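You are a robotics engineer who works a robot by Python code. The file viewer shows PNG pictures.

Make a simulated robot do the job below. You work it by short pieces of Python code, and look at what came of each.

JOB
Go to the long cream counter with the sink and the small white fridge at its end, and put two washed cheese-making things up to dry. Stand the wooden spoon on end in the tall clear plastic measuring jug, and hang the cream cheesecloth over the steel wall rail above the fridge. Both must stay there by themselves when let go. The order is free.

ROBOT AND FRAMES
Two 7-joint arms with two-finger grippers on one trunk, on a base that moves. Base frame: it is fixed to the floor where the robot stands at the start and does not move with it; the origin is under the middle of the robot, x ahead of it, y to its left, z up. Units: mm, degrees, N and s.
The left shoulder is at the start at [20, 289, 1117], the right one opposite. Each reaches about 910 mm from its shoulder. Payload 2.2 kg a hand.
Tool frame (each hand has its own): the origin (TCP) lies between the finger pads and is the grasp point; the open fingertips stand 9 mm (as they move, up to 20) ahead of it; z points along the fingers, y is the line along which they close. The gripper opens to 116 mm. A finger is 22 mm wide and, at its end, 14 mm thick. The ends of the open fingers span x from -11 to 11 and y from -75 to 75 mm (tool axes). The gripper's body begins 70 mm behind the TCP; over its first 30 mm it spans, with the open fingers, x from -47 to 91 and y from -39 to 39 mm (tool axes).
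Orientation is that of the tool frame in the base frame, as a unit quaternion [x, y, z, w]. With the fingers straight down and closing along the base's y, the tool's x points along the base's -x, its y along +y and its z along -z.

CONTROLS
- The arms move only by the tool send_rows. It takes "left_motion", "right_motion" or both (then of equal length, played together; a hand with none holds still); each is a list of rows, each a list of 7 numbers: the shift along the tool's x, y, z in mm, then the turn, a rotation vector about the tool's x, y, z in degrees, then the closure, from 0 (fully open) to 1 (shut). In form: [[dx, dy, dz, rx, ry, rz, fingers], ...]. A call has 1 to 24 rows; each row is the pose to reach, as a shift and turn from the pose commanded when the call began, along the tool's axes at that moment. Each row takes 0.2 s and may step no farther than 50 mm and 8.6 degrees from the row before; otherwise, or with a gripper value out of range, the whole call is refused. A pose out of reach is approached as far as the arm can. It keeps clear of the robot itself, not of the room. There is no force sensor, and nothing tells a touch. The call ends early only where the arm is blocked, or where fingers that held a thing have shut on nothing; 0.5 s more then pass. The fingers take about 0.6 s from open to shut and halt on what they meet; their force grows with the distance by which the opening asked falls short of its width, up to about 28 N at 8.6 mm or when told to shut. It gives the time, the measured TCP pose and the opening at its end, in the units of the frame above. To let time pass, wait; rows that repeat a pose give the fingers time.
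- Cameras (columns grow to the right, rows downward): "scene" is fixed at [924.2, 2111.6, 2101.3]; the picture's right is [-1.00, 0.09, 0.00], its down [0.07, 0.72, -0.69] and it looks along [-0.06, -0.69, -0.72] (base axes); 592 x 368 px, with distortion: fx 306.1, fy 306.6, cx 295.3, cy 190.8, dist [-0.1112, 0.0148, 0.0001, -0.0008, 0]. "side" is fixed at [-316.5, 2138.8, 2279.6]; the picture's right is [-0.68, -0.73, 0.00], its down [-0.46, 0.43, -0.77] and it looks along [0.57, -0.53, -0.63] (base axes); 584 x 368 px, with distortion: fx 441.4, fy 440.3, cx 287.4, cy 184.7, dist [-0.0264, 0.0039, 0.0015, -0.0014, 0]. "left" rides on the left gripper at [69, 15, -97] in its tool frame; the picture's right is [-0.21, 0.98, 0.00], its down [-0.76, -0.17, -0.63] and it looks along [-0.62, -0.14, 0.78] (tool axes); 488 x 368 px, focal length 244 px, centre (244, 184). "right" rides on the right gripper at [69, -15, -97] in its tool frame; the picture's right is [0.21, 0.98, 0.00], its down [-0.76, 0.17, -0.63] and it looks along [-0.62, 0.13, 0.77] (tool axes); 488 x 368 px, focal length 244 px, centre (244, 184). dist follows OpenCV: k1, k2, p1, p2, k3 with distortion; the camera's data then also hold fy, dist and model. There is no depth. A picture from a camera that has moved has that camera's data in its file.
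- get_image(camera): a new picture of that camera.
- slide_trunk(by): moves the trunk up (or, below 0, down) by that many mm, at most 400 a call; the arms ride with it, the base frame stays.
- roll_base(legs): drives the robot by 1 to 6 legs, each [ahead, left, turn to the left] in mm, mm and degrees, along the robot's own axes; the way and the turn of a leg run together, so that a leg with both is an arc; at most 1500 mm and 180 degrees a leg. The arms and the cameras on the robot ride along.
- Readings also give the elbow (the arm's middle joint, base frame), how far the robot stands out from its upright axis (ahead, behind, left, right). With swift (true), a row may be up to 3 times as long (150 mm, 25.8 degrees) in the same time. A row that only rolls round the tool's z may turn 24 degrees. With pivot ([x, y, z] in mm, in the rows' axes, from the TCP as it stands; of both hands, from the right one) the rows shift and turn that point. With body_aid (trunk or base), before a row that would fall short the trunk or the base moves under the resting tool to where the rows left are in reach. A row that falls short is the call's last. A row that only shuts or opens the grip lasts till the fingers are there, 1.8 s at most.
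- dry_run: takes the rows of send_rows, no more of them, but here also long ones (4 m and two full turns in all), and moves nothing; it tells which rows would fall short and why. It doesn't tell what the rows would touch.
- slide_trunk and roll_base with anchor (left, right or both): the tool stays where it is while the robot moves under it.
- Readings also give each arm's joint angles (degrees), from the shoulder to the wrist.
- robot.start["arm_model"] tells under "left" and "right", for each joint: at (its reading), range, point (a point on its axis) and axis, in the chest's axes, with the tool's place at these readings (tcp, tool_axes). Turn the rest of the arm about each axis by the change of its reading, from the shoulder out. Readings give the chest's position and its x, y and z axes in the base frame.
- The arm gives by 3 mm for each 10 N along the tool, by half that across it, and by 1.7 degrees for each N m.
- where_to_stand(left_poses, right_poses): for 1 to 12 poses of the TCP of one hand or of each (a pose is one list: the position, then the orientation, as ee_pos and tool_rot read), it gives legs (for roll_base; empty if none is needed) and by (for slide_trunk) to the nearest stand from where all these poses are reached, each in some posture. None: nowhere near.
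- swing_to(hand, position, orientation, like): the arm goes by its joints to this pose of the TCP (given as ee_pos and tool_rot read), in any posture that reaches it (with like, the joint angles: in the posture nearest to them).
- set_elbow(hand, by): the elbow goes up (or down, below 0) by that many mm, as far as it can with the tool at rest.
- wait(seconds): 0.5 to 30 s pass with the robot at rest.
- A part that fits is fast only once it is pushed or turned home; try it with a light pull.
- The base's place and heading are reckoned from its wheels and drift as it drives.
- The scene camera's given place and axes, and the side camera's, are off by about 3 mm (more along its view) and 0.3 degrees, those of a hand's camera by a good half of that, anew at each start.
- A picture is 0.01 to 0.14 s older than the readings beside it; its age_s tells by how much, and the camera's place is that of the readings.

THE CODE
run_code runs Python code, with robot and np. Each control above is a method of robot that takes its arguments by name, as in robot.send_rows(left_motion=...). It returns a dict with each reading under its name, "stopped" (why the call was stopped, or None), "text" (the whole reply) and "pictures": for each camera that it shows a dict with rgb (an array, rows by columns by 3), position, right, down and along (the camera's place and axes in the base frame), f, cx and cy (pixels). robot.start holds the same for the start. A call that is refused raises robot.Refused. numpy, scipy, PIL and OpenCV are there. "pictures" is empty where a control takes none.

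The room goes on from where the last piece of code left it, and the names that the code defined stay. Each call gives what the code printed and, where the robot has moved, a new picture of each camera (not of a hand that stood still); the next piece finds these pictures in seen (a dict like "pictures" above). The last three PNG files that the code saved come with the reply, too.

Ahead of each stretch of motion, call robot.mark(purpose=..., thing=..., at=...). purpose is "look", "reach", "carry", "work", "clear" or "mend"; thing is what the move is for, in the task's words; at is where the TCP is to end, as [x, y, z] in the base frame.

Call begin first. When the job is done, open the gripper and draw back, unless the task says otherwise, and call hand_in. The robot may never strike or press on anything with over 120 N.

Request:
begin()

```text
The code runs in /workdir/runs/start0.
time: 0.0
left_ee_pos: [360.2, 383.4, 1162.6]
left_tool_rot: [0.0, 1.0, -0.001, 0.0]
left_gripper_width: 114.4
left_joint angles: [170.0, -21.4, -35.0, 114.4, 24.7, -71.2, -42.3]
left_elbow: [105.5, 172.6, 1453.0]
right_ee_pos: [325.9, 42.3, 1129.6]
right_tool_rot: [0.001, 1.0, 0.0, 0.0]
right_gripper_width: 114.7
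right_joint angles: [126.5, 6.1, 89.8, 99.8, 126.2, 87.6, -87.1]
right_elbow: [317.3, -296.6, 1332.8]
trunk travel left (down, up): [-260.0, 230.0]
robot x, y, heading: [1.9, 0.2, -0.1]
stands out: [415.0, 275.0, 459.0, 360.0]
chest position: [2.8, 1.3, 1115.0]
chest axes: [[1.0, 0.0, -0.0031], [0.0, 1.0, -0.001], [0.0031, 0.001, 1.0]]
at 0 s; pictures: scene, right, left, side
```

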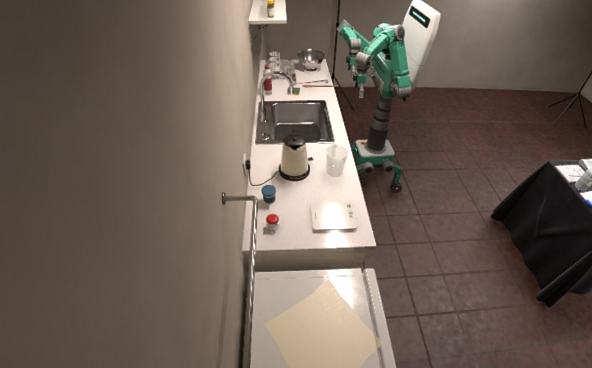

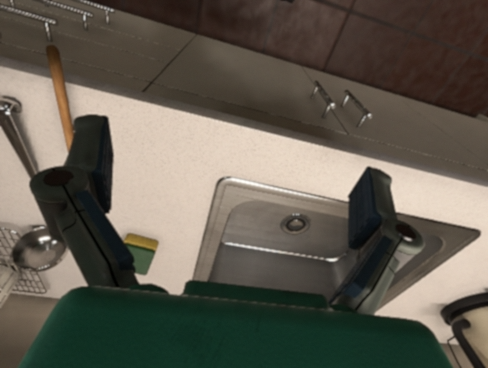

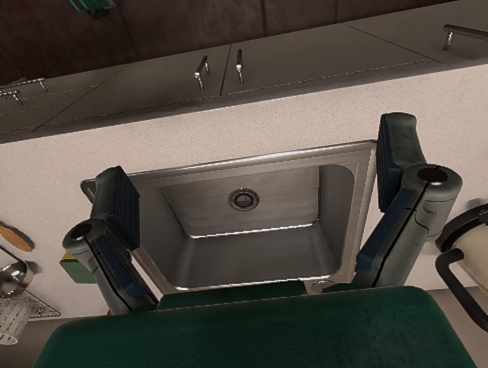

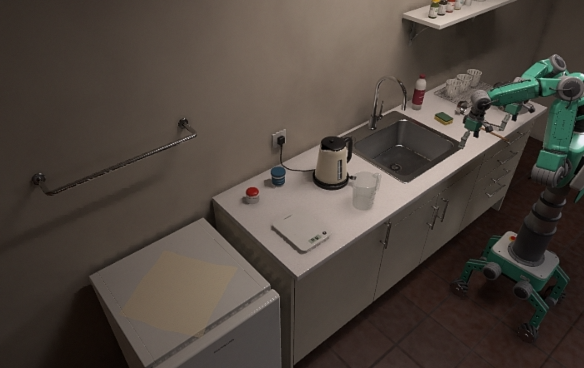

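```python
from PIL import Image
import cv2, json
S=robot.start
print(S.keys())
for k,p in S['pictures'].items():
    print(k,{a:(b if a!='rgb' else b.shape) for a,b in p.items()})
print(S['arm_model'])
def save(p,name,box=None,sc=3):
    im=Image.fromarray(p['rgb'] if isinstance(p,dict) else p)
    if box: im=im.crop(box)
    im=im.resize((int(im.width*sc),int(im.height*sc)),Image.LANCZOS)
    im.save(name)
P=S['pictures']
save(P['scene'],'a.png',(220,20,420,260),5)
save(P['side'],'b.png',(300,40,584,260),4)
save(P['right'],'c.png',None,2.5)
```

```text
dict_keys(['stopped', 'text', 'time', 'left_ee_pos', 'left_tool_rot', 'left_gripper_width', 'left_joint angles', 'left_elbow', 'right_ee_pos', 'right_tool_rot', 'right_gripper_width', 'right_joint angles', 'right_elbow', 'trunk travel left (down, up)', 'robot x, y, heading', 'stands out', 'chest position', 'chest axes', 'pictures', 'arm_model'])
scene {'position': array([ 924.2, 2111.6, 2101.3]), 'right': array([-0.9959,  0.0904,  0.    ]), 'down': array([ 0.0652,  0.7187, -0.6923]), 'along': array([-0.0626, -0.6895, -0.7216]), 'f': 306.1, 'cx': 295.3, 'cy': 190.8, 'fy': 306.6, 'dist': array([-1.112e-01,  1.480e-02,  1.000e-04, -8.000e-04,  0.000e+00]), 'model': 'radial', 'age_s': 0.099, 'rgb': (368, 592, 3)}
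right {'position': array([ 256.3,   29.7, 1224.6]), 'right': array([-2.127e-01,  9.771e-01, -1.000e-04]), 'down': array([0.7576, 0.1651, 0.6315]), 'along': array([ 0.6171,  0.1343, -0.7754]), 'f': 244.3, 'cx': 244.0, 'cy': 184.0, 'age_s': 0.097, 'rgb': (368, 488, 3)}
left {'position': array([ 291.7,  400.1, 1257.1]), 'right': array([ 0.2158,  0.9764, -0.0012]), 'down': array([ 0.7569, -0.1665,  0.632 ]), 'along': array([ 0.6169, -0.1372, -0.7749]), 'f': 244.3, 'cx': 244.0, 'cy': 184.0, 'age_s': 0.091, 'rgb': (368, 488, 3)}
side {'position': array([-316.5, 2138.8, 2279.6]), 'right': array([-0.6792, -0.7339,  0.    ]), 'down': array([-0.4643,  0.4297, -0.7744]), 'along': array([ 0.5684, -0.526 , -0.6327]), 'f': 441.4, 'cx': 287.4, 'cy': 184.7, 'fy': 440.3, 'dist': array([-0.0264,  0.0039,  0.0015, -0.0014,  0.    ]), 'model': 'radial', 'age_s': 0.101, 'rgb': (368, 584, 3)}
{'left': {'at': [170.0, -21.41, -34.97, 114.37, 24.69, -71.23, -42.26], 'range': [[-66.0, 170.0], [-23.0, 147.0], [-147.0, 147.0], [2.0, 144.0], [-164.0, 164.0], [-115.0, 115.0], [-172.0, 172.0]], 'point': [[16.5, 214.5, 1.3], [16.5, 287.5, 1.4], [33.8, 247.5, 101.5], [100.7, 170.9, 337.2], [191.6, 235.9, 330.1], [352.1, 381.4, 257.5], [352.4, 381.5, 202.5]], 'axis': [[0.0, -1.0, -0.001], [-0.9853, -0.0002, 0.1706], [-0.1588, 0.366, -0.917], [-0.5137, 0.7625, 0.3933], [-0.7024, -0.637, 0.3175], [0.6725, -0.7401, 0.003], [-0.0054, -0.0008, 1.0]], 'slides': [False, False, False, False, False, False, False], 'tcp': [353.2, 381.6, 49.9], 'tool_axes': [[-1.0, -0.0001, -0.0054], [-0.0001, 1.0, 0.0008], [0.0054, 0.0008, -1.0]]}, 'right': {'at': [126.48, 6.06, 89.8, 99.8, 126.21, 87.6, -87.05], 'range': [[-66.0, 170.0], [-23.0, 147.0], [-147.0, 147.0], [2.0, 144.0], [-164.0, 164.0], [-115.0, 115.0], [-172.0, 172.0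]], 'point': [[16.5, -216.7, 0.9], [16.5, -289.7, 0.8], [103.6, -301.3, 65.6], [309.6, -297.2, 218.8], [329.2, -187.9, 233.0], [317.7, 40.1, 223.7], [318.1, 40.2, 168.7]], 'axis': [[0.0, -1.0, -0.001], [0.5971, 0.0008, -0.8022], [0.7977, -0.1061, 0.5936], [-0.5968, 0.0027, 0.8024], [-0.0503, 0.9979, -0.0408], [-0.9987, -0.0506, -0.0064], [0.0064, 0.0014, -1.0]], 'slides': [False, False, False, False, False, False, False], 'tcp': [319.0, 40.4, 16.1], 'tool_axes': [[-1.0, 0.0008, -0.0064], [0.0008, 1.0, 0.0014], [0.0064, 0.0014, -1.0]]}}
at 0 s; pictures: a.png, b.png, c.png
```

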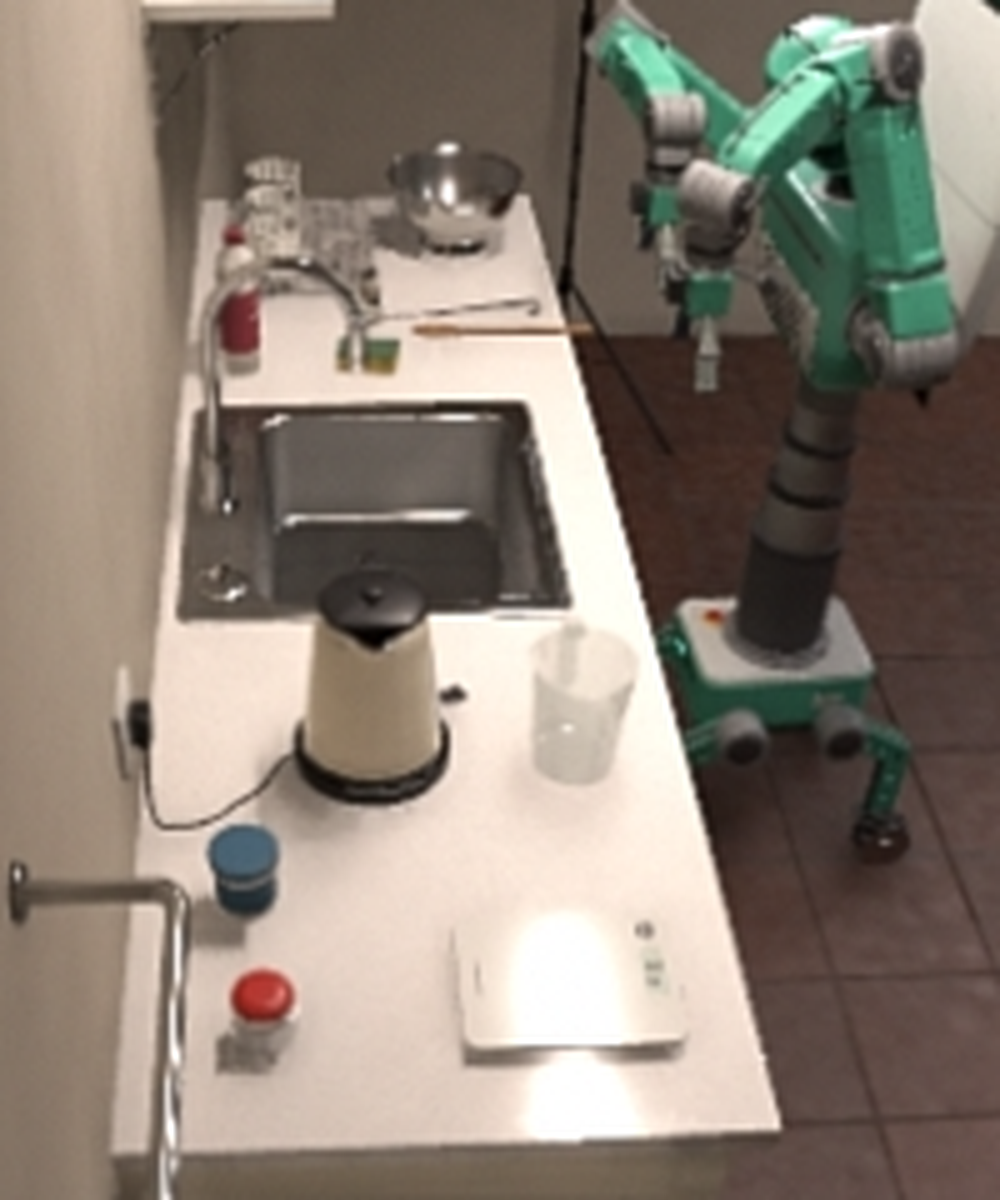

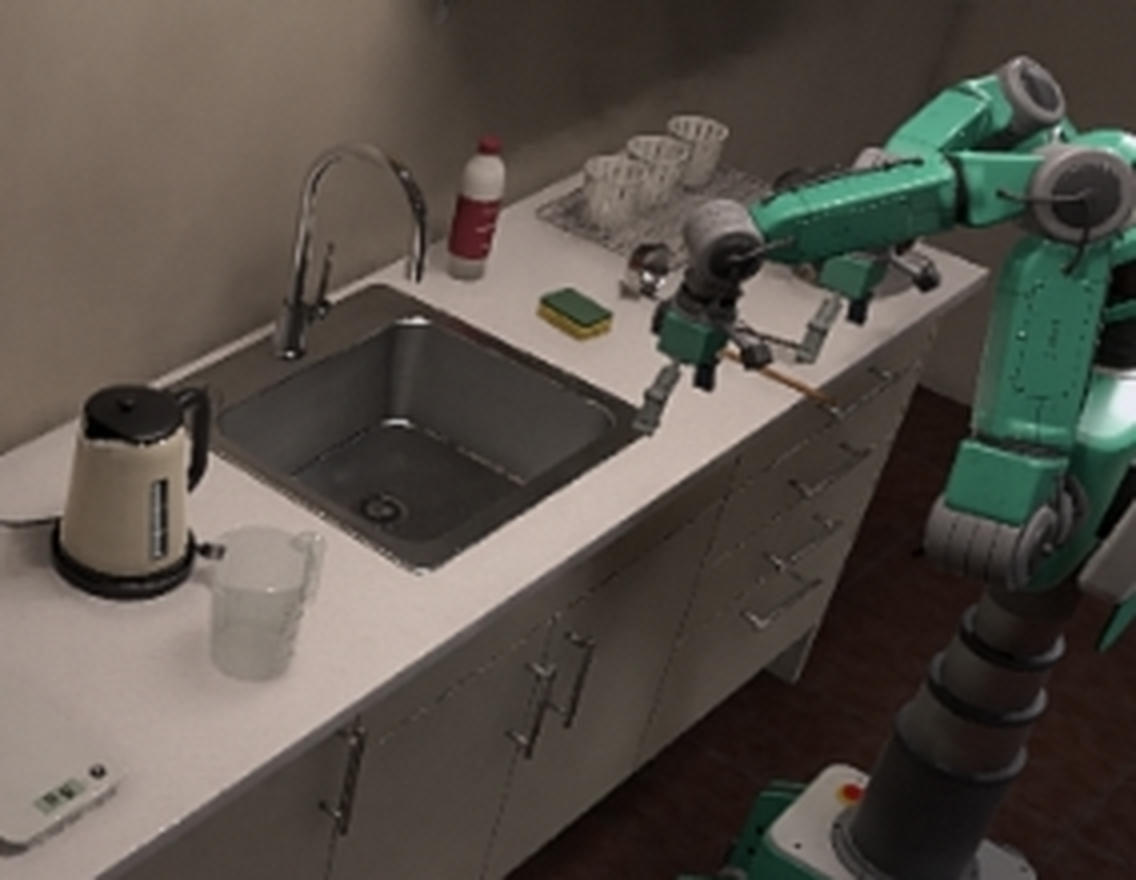

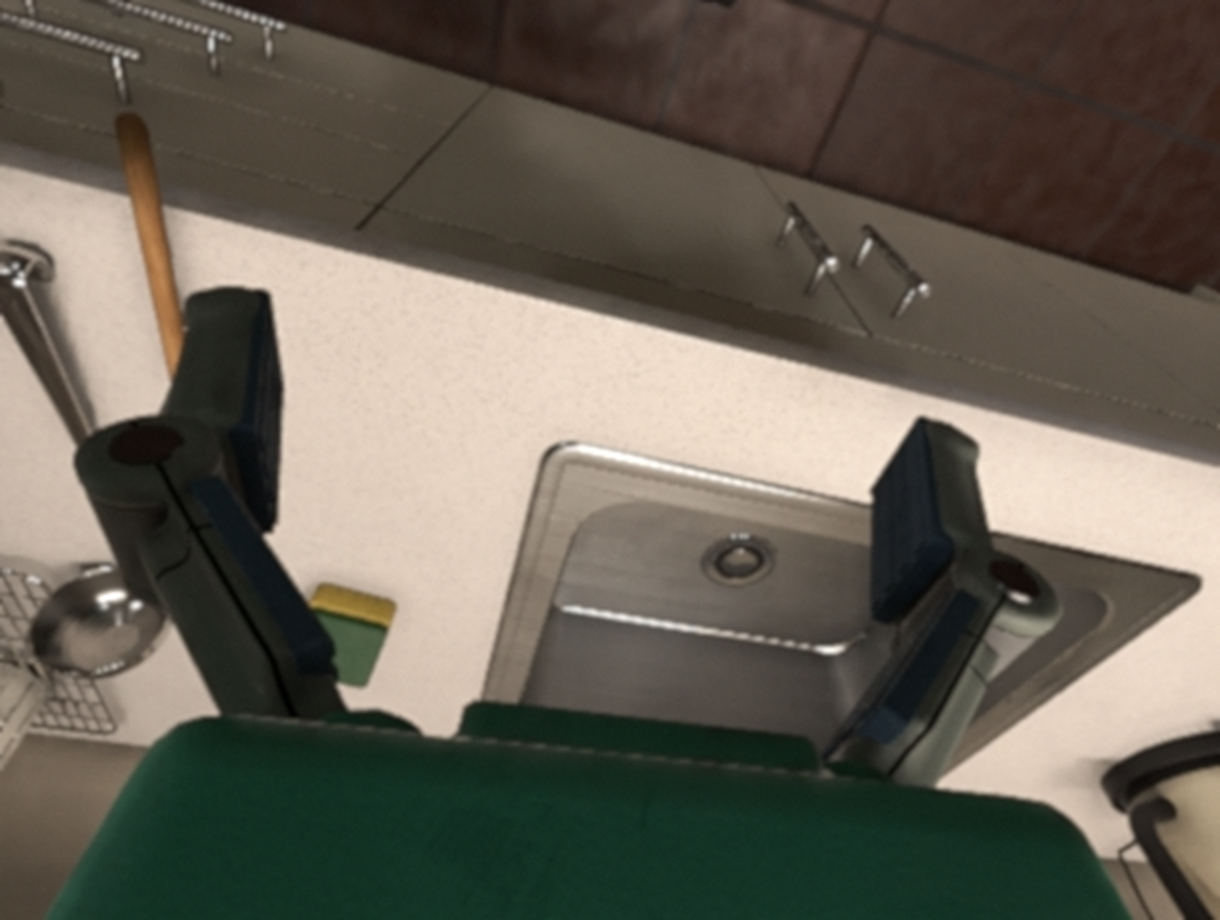

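```python
from scipy.spatial.transform import Rotation as Rot, Slerp
from PIL import ImageDraw
np.set_printoptions(precision=1,suppress=True)
def KD(p):
    K=np.array([[p['f'],0,p['cx']],[0,p.get('fy',p['f']),p['cy']],[0,0,1.]])
    return K,np.array(p.get('dist',np.zeros(5)),float)
def axes(p): return np.array([p['right'],p['down'],p['along']],float).T
def ray(p,u,v):
    K,D=KD(p)
    n=cv2.undistortPointsIter(np.array([[[u,v]]],float),K,D,None,None,(cv2.TERM_CRITERIA_COUNT|cv2.TERM_CRITERIA_EPS,100,1e-9))[0,0]
    d=axes(p)@np.array([n[0],n[1],1.]); return np.array(p['position'],float),d/np.linalg.norm(d)
def proj(p,X):
    K,D=KD(p); X=np.atleast_2d(np.array(X,float))
    c=(X-p['position'])@axes(p)
    return cv2.projectPoints(c.reshape(-1,1,3),np.zeros(3),np.zeros(3),K,D)[0].reshape(-1,2)
def onpl(p,u,v,val,ax=2):
    o,d=ray(p,u,v); return o+d*(val-o[ax])/d[ax]
def tri(*obs):
    A=np.zeros((3,3));b=np.zeros(3);rs=[]
    for p,u,v in obs:
        o,d=ray(p,u,v);M=np.eye(3)-np.outer(d,d);A+=M;b+=M@o;rs.append((o,M))
    X=np.linalg.solve(A,b)
    return X,[round(float(np.linalg.norm(M@(X-o))),1) for o,M in rs]
def zoom(p,name,box,sc=6,step=10,pts=None,gain=1.0):
    rgb=p['rgb']
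    if gain!=1: rgb=np.clip(rgb.astype(float)*gain,0,255).astype(np.uint8)
    im=Image.fromarray(rgb).crop(box); im=im.resize((int(im.width*sc),int(im.height*sc)),Image.BICUBIC)
    d=ImageDraw.Draw(im)
    for u in range((box[0]//step+1)*step,box[2],step):
        x=(u-box[0]+.5)*sc; d.line([x,0,x,8],fill='yellow'); d.text((x-8,10),str(u),fill='yellow')
    for v in range((box[1]//step+1)*step,box[3],step):
        y=(v-box[1]+.5)*sc; d.line([0,y,8,y],fill='yellow'); d.text((10,y-5),str(v),fill='yellow')
    if pts is not None:
        for u,v in proj(p,pts):
            x=(u-box[0]+.5)*sc;y=(v-box[1]+.5)*sc; d.ellipse([x-1.5,y-1.5,x+1.5,y+1.5],fill='red')
    im.save(name)
sc_,sd_=P['scene'],P['side']
zoom(sc_,'a.png',(210,180,410,368),5)
zoom(sd_,'b.png',(20,100,320,368),4,20,gain=1.4)
zoom(P['left'],'c.png',(0,0,488,368),2.5,20,gain=1.3)
```

```text
at 0 s; pictures: a.png, b.png, c.png
```

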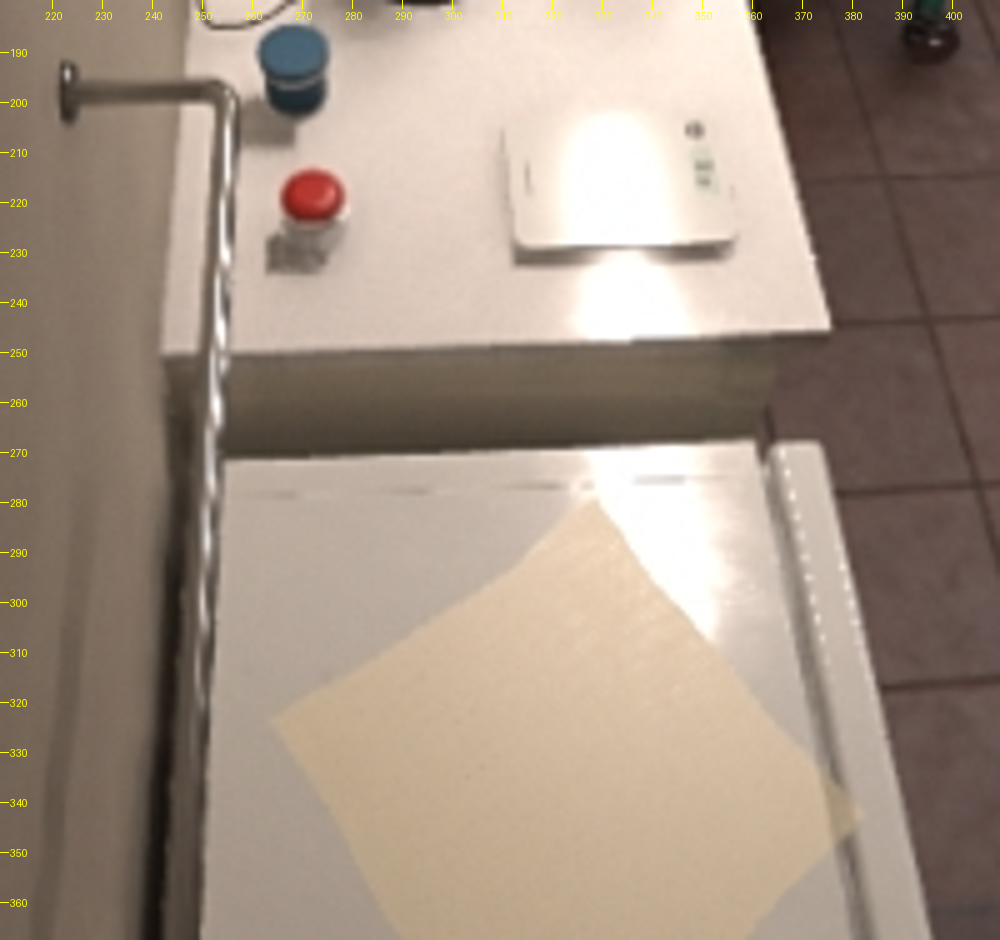

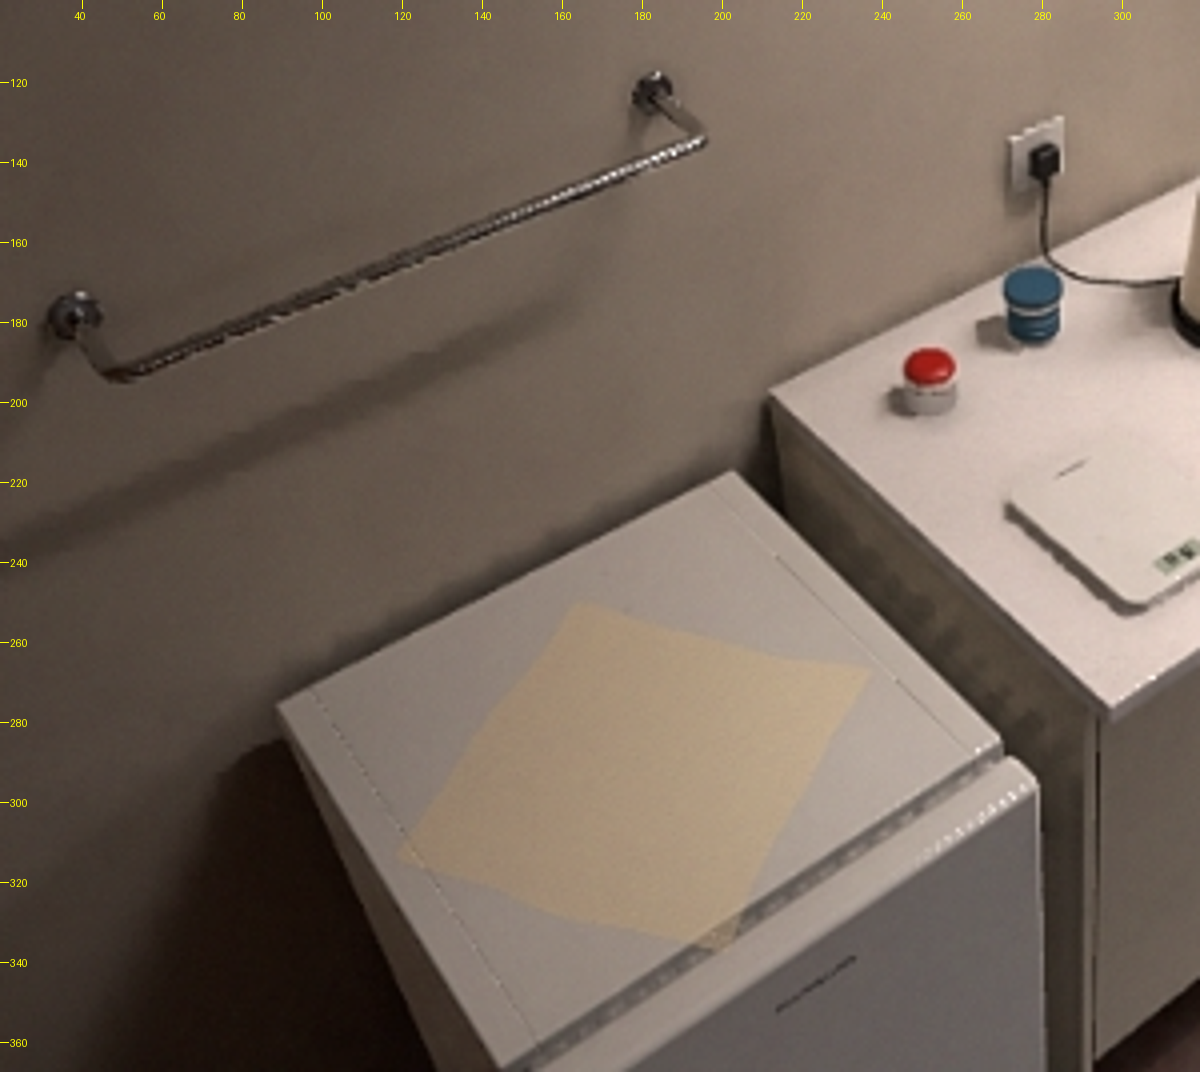

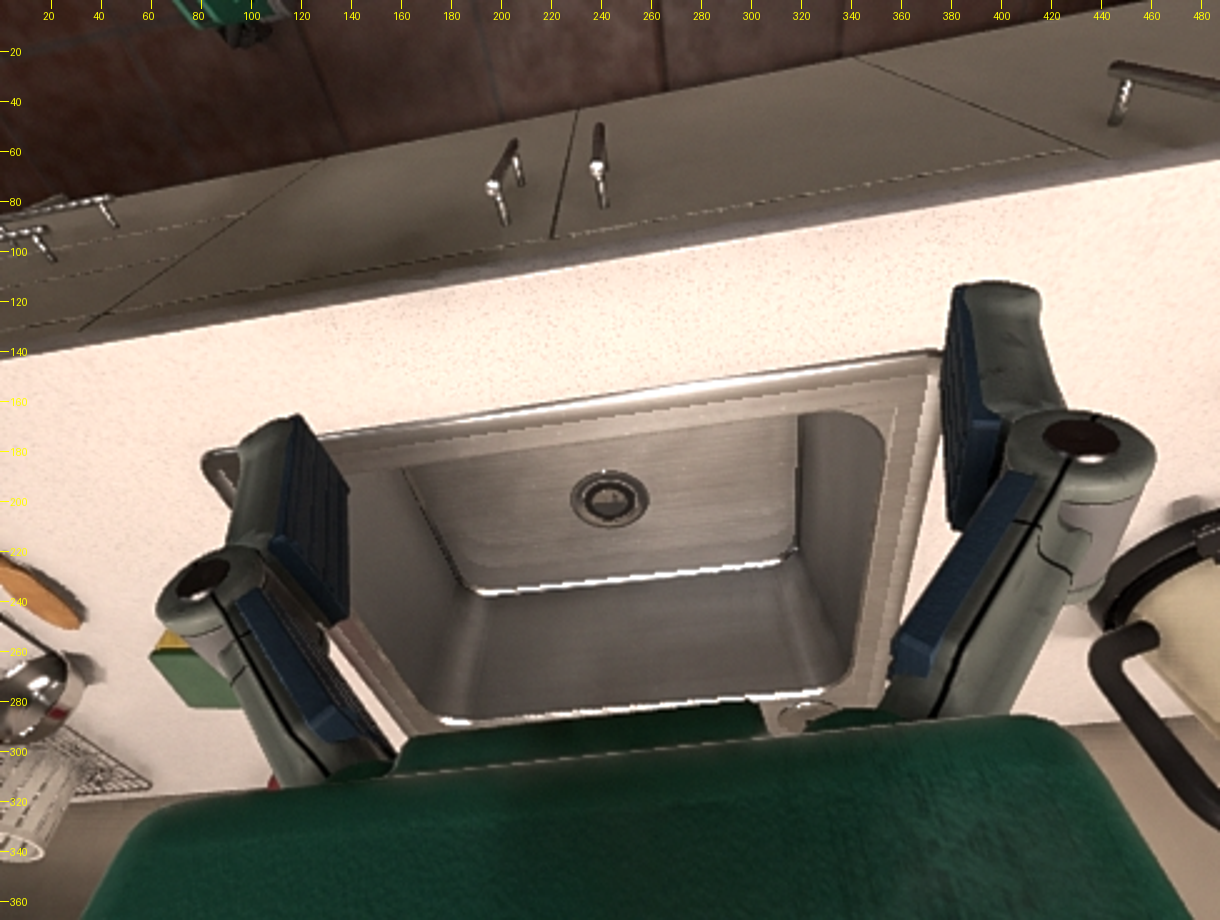

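```python
def T(a,b): return tri((sc_,*a),(sd_,*b))
print('counter front corner',T((375.5,245.5),(296.5,276.5)))
print('counter back corner',T((242,250),(211.5,197.5)))
print('rail flange',T((223.3,197.7),(182.5,122.5)))
print('rail bend',T((254.5,198),(195,134.5)))
print('cloth c1',T((328.5,278.5),(237,266.5)))
print('cloth c2',T((263.5,323.5),(163,249.5)))
print('cloth c3',T((382,342.5),(200.5,338)))
print('fridge',T((360.5,267.5),(269.5,284)), T((373.5,268),(279,293)))
print('red cap',T((272,218.5),(251.5,191)))
zoom(sc_,'a.png',(315,135,360,185),20,5)
zoom(sd_,'b.png',(342,162,392,217),20,5,gain=1.3)
zoom(sc_,'c.png',(280,65,350,105),16,5)
```

```text
counter front corner (array([ 478. , 1353.6,  901.3]), [1.3, 1.3])
counter back corner (array([1098.8, 1321. ,  900.5]), [2.2, 2.2])
rail flange (array([1102.2, 1403.2, 1347.9]), [1.0, 1.0])
rail bend (array([ 997.6, 1412.4, 1344.7]), [2.1, 2.1])
cloth c1 (array([ 716. , 1470. ,  847.1]), [0.3, 0.3])
cloth c2 (array([1012. , 1647. ,  845.6]), [0.7, 0.7])
cloth c3 (array([ 546.3, 1768.5,  838.3]), [0.8, 0.8])
fridge (array([ 558. , 1427.4,  842.4]), [0.5, 0.5]) (array([ 497.7, 1432.8,  842.9]), [2.8, 2.8])
red cap (array([ 952.1, 1191.7,  956.8]), [1.2, 1.2])
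at 0 s; pictures: a.png, b.png, c.png
```

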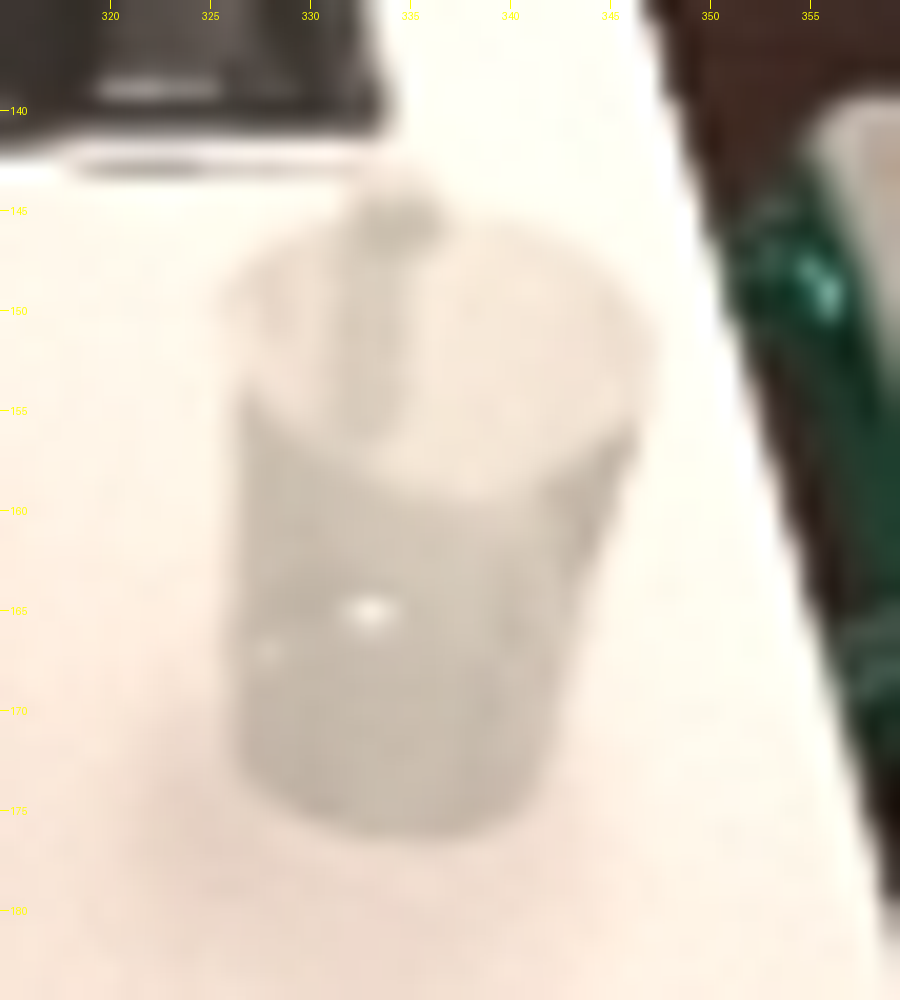

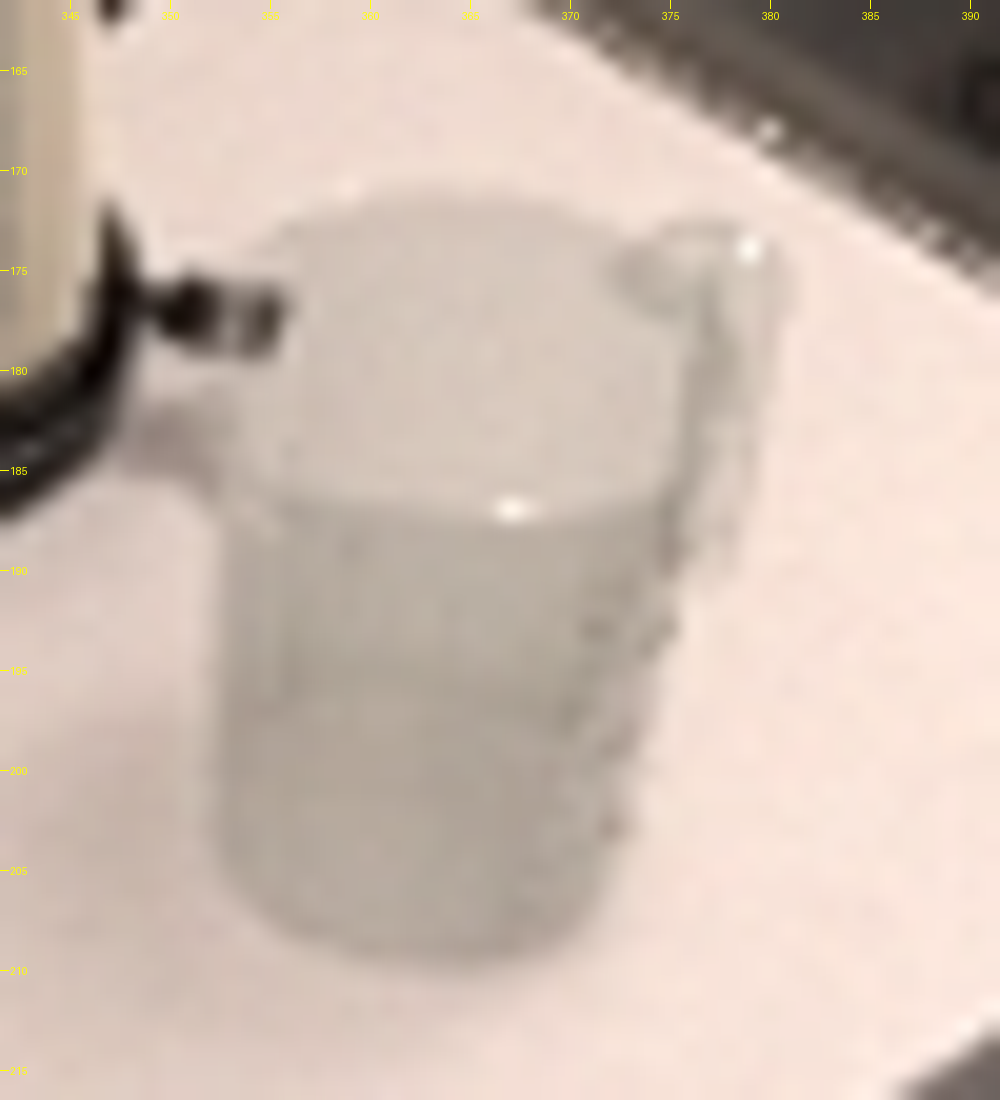

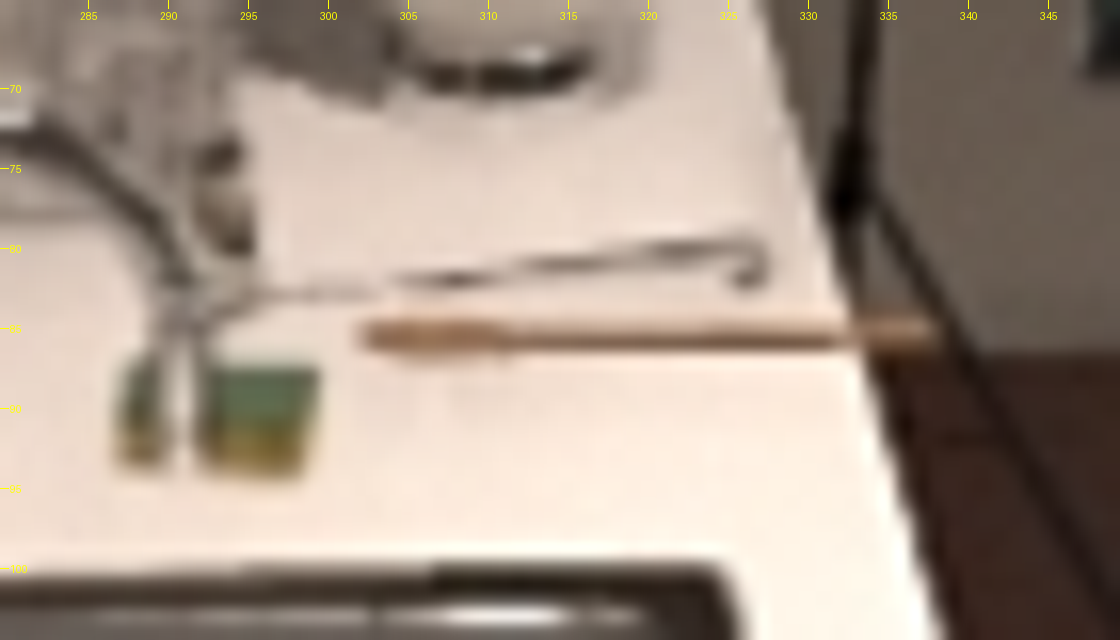

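```python
R0,L0=P['right'],P['left']
print('handle end',tri((sc_,338.3,85.2),(R0,51.5,45.5)), tri((sc_,338.3,85.2),(R0,51.5,45.5),(sd_,508,141.3)))
print('bowl tip',tri((sc_,301.8,85.3),(L0,32,249)))
for q in [(51.5,47),(60.5,90),(69,138)]: print(onpl(R0,*q,908))
print('edge',[onpl(R0,*q,900) for q in [(0,66),(140,99.5),(487,186)]])
print('edgeL',[onpl(L0,*q,900) for q in [(0,143),(487,63)]])
print('edgeS',[onpl(sc_,*q,900) for q in [(375.5,245.5),(347,137),(333,88),(326,64)]])
print('jug top',T((336.3,152.2),(364.8,179.6)))
print('jug bottom',onpl(sc_,333.8,170.5,900),onpl(sd_,362.3,202.5,900))
print('ladle hook',tri((sc_,327,80.5),(R0,8,100)))
zoom(R0,'a.png',(0,30,120,190),7,10)
zoom(L0,'b.png',(0,205,70,300),10,10,gain=1.3)
zoom(sd_,'c.png',(460,105,530,160),14,5,gain=1.5)
```

```text
handle end (array([ 358.4, -173.3,  916.7]), [6.3, 6.3]) (array([ 357., -176.,  913.]), [8.1, 4.9, 3.6])
bowl tip (array([ 659.7, -201.9,  910.2]), [6.5, 6.5])
[ 357.2 -174.4  908. ]
[ 407.2 -176.5  908. ]
[ 478.2 -181.6  908. ]
edge [array([ 395.6, -247.1,  900. ]), array([401.8, -81. , 900. ]), array([429.8, 496.4, 900. ])]
edgeL [array([403.1, -40.1, 900. ]), array([441.4, 700.6, 900. ])]
edgeS [array([ 477.3, 1351.3,  900. ]), array([436. , 505.7, 900. ]), array([ 406.7, -169.2,  900. ]), array([ 386. , -641.8,  900. ])]
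jug top (array([ 583.2,  832.5, 1045.3]), [0.2, 0.2])
jug bottom [581.9 821.1 900. ] [585.7 822.9 900. ]
ladle hook (array([ 438.8, -247.8,  919.3]), [10.2, 10.2])
at 0 s; pictures: a.png, b.png, c.png
```

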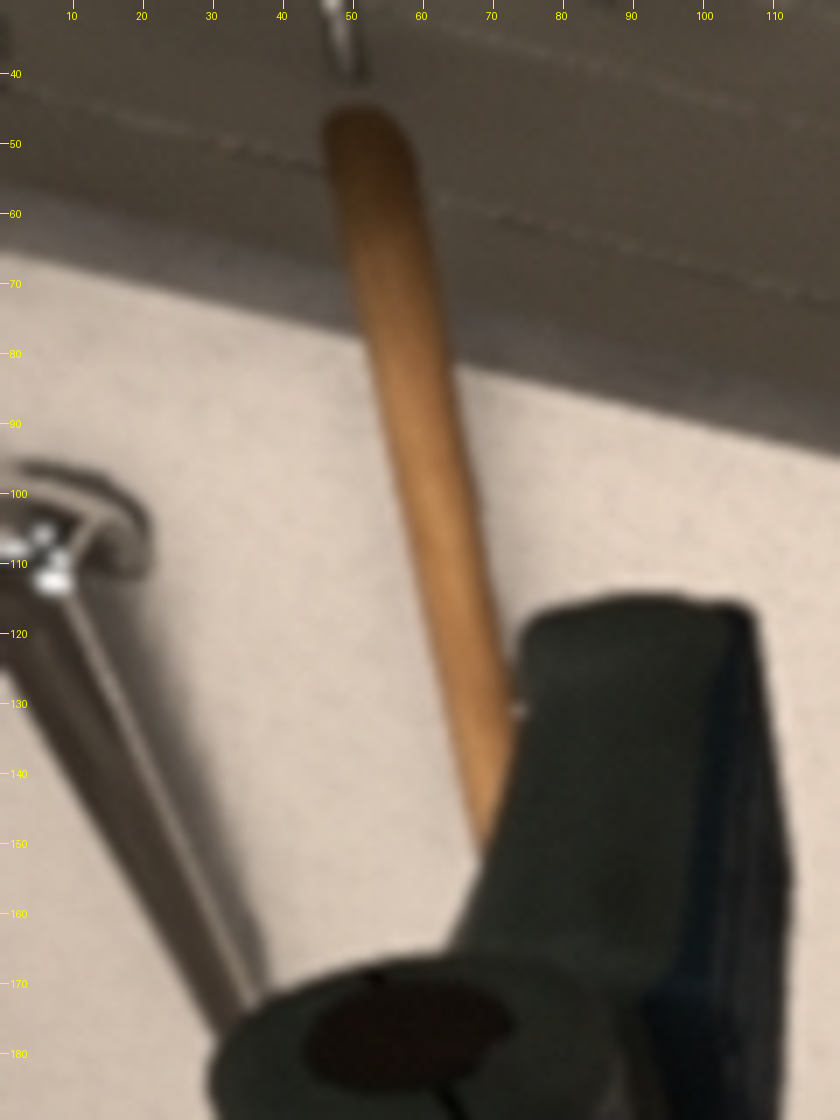

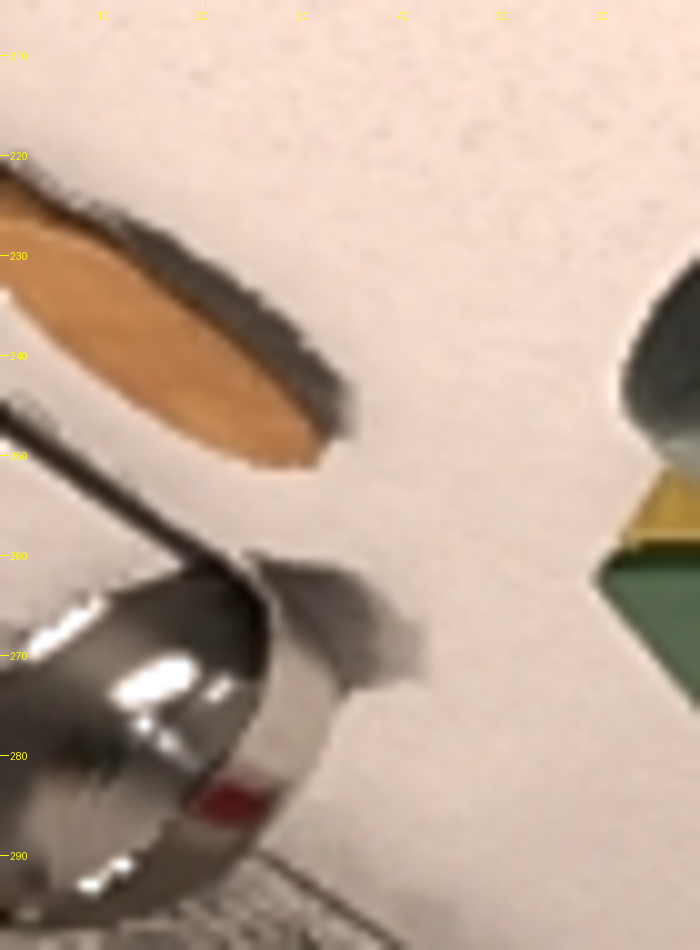

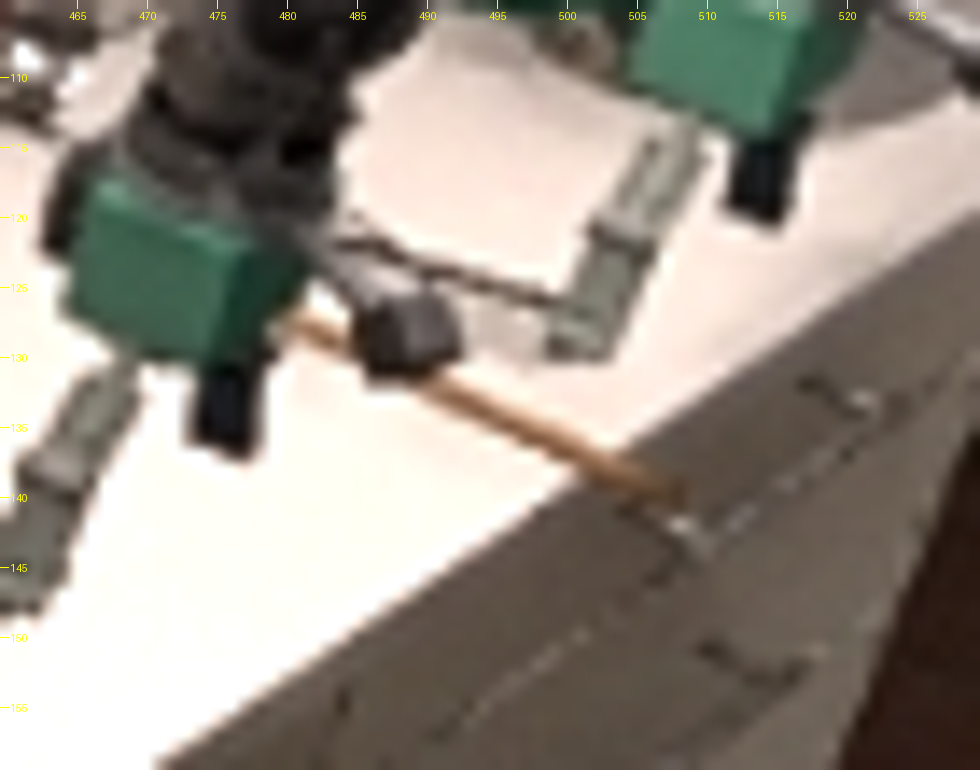

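```python
AM=S['arm_model']
def fk(side,q,full=False):
    m=AM[side]; R=np.eye(3); t=np.zeros(3); pts=[]
    for i in range(7):
        p=np.array(m['point'][i]); a=np.array(m['axis'][i]); a=a/np.linalg.norm(a)
        pts.append(R@p+t)
        Ri=Rot.from_rotvec(a*np.radians(q[i]-m['at'][i])).as_matrix()
        t=R@(p-Ri@p)+t; R=R@Ri
    out=(R@np.array(m['tcp'])+t, R@np.array(m['tool_axes']).T)
    return out+(pts,) if full else out
cur=dict(S)
def pose(side,r=None):
    r=r or cur
    return np.array(r[side+'_ee_pos'],float),Rot.from_quat(r[side+'_tool_rot'])
DOWN=Rot.from_quat([0,1,0,0])
def Rz(a): return Rot.from_euler('z',a,degrees=True)
def Ry(a): return Rot.from_euler('y',a,degrees=True)
def Rx(a): return Rot.from_euler('x',a,degrees=True)
def torow(p0,R0_,p,R,g):
    return list(map(float,R0_.inv().apply(np.array(p)-p0)))+list(map(float,(R0_.inv()*R).as_rotvec(degrees=True)))+[float(g)]
p0,Rr=pose('right')
for tilt in (0,30,45,55):
    Rg=Rz(-3.5)*Ry(-tilt)*DOWN
    g=np.array([374,-175,908.])
    r=robot.dry_run(right_motion=[torow(p0,Rr,g-Rg.apply([0,0,90]),Rg,.5),torow(p0,Rr,g,Rg,.5)])
    print(tilt,Rg.apply([0,0,1]),r['text'])
print(r.keys())
zoom(sd_,'a.png',(440,210,584,350),7,10,gain=2)
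zoom(sc_,'b.png',(340,125,420,205),12,10,gain=1.6)
print(onpl(sd_,118.5,313.5,843), onpl(sd_,49,193.3,1345), onpl(sd_,38,178,1346))
```

```text
0 [ 0.  0. -1.] every row is in reach
30 [ 0.5 -0.  -0.9] right hand would fall short: row 1, 2 (row 1: joint 4 at its end (1 is at the shoulder); short by 40.0 mm and 5.0 degrees; another posture of the arm reaches the last pose; with body_aid the robot looks for a place from which the rows are in reach)
45 [ 0.7 -0.  -0.7] right hand would fall short: row 1, 2 (row 1: joint 4 at its end (1 is at the shoulder); short by 83.0 mm and 14.0 degrees; the last pose is in reach with the trunk moved by 100.0 mm; with body_aid the robot looks for a place from which the rows are in reach)
55 [ 0.8 -0.1 -0.6] right hand would fall short: row 1, 2 (row 1: joint 4 at its end (1 is at the shoulder); short by 104.0 mm and 21.0 degrees; the last pose is in reach with the trunk moved by 100.0 mm; with body_aid the robot looks for a place from which the rows are in reach)
dict_keys(['stopped', 'text', 'right hand would fall short', 'pictures'])
[ 841.2 1941.3  843. ] [1023.1 1966.6 1345. ] [1130.6 1964.7 1346. ]
at 0 s; pictures: scene, side, a.png, b.png
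```

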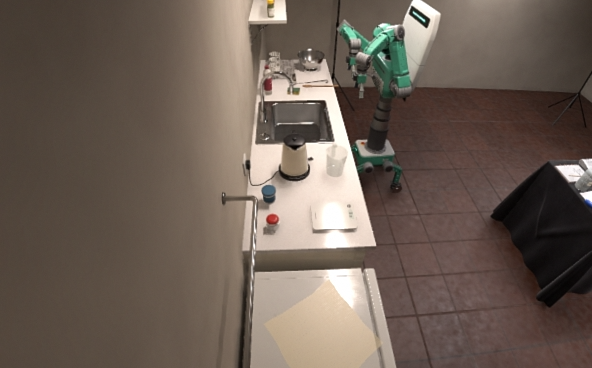

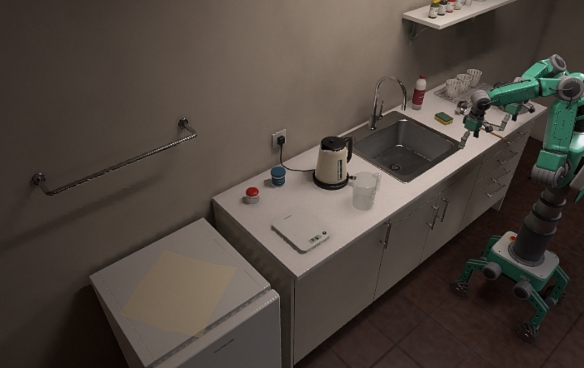

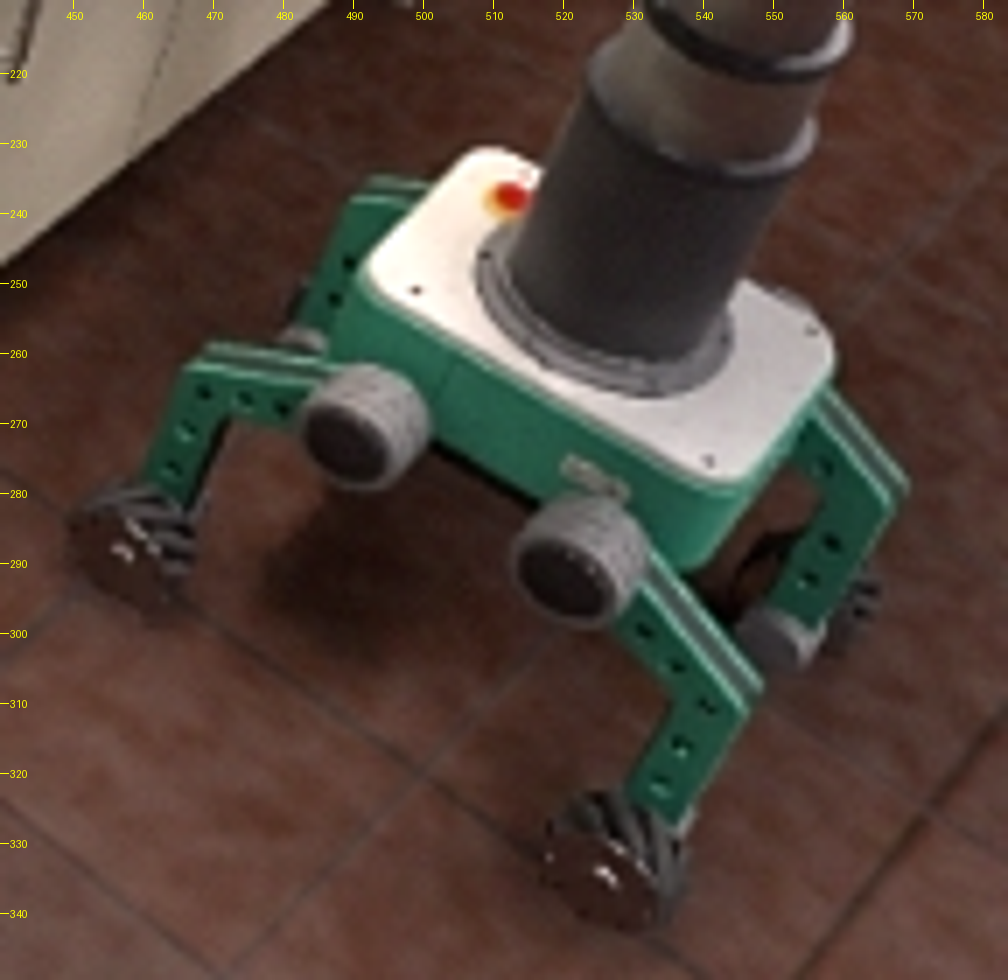

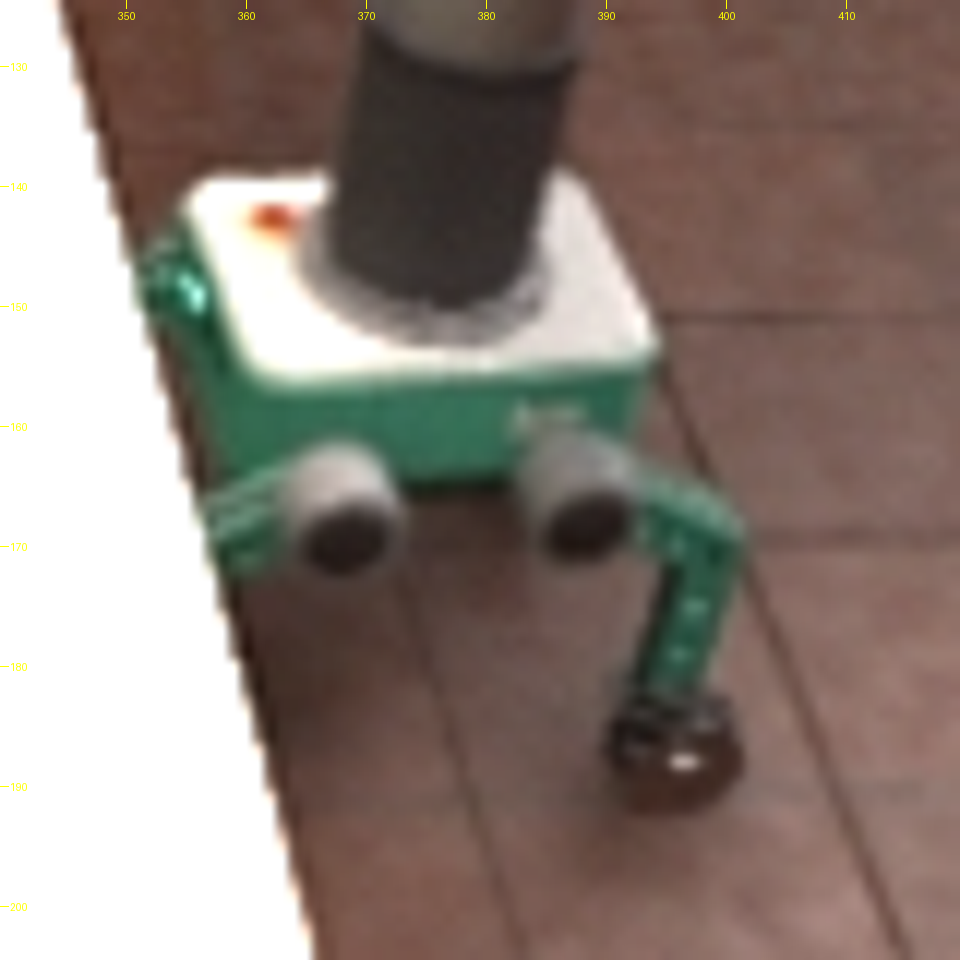

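```python
def upd(r):
    global cur
    cur.update({k:v for k,v in r.items() if k!='pictures'}); return r
robot.mark(purpose="reach",thing="wooden spoon",at=[374,-175,908])
r=upd(robot.slide_trunk(by=225,anchor="both")); print(r['text'])
p0,Rr=pose('right')
for tilt in (45,55):
    Rg=Rz(-3.5)*Ry(-tilt)*DOWN
    g=np.array([374,-175,908.])
    r=robot.dry_run(right_motion=[torow(p0,Rr,g+[-25,0,65],Rg,.5),torow(p0,Rr,g,Rg,.5)])
    print(tilt,r['text'])
```

```text
time: 3.8
left_ee_pos: [360.6, 383.4, 1160.5]
left_tool_rot: [0.0, 1.0, -0.001, -0.001]
left_gripper_width: 114.4
left_joint angles: [151.2, -10.1, -24.1, 130.7, 39.6, -32.0, -52.4]
left_elbow: [216.6, 236.9, 1644.9]
right_ee_pos: [326.9, 43.6, 1127.9]
right_tool_rot: [0.001, 1.0, -0.001, -0.001]
right_gripper_width: 114.7
right_joint angles: [111.5, 1.5, 71.4, 111.4, 104.8, 66.3, -76.7]
right_elbow: [363.5, -267.1, 1466.2]
trunk travel left (down, up): [-485.0, 5.0]
robot x, y, heading: [1.9, 0.2, -0.1]
stands out: [441.0, 275.0, 459.0, 353.0]
chest position: [5.8, 1.9, 1339.9]
chest axes: [[1.0, 0.0, -0.0037], [0.0, 1.0, -0.0014], [0.0037, 0.0014, 1.0]]
45 every row is in reach
55 every row is in reach
at 4 s; pictures: scene, side
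```

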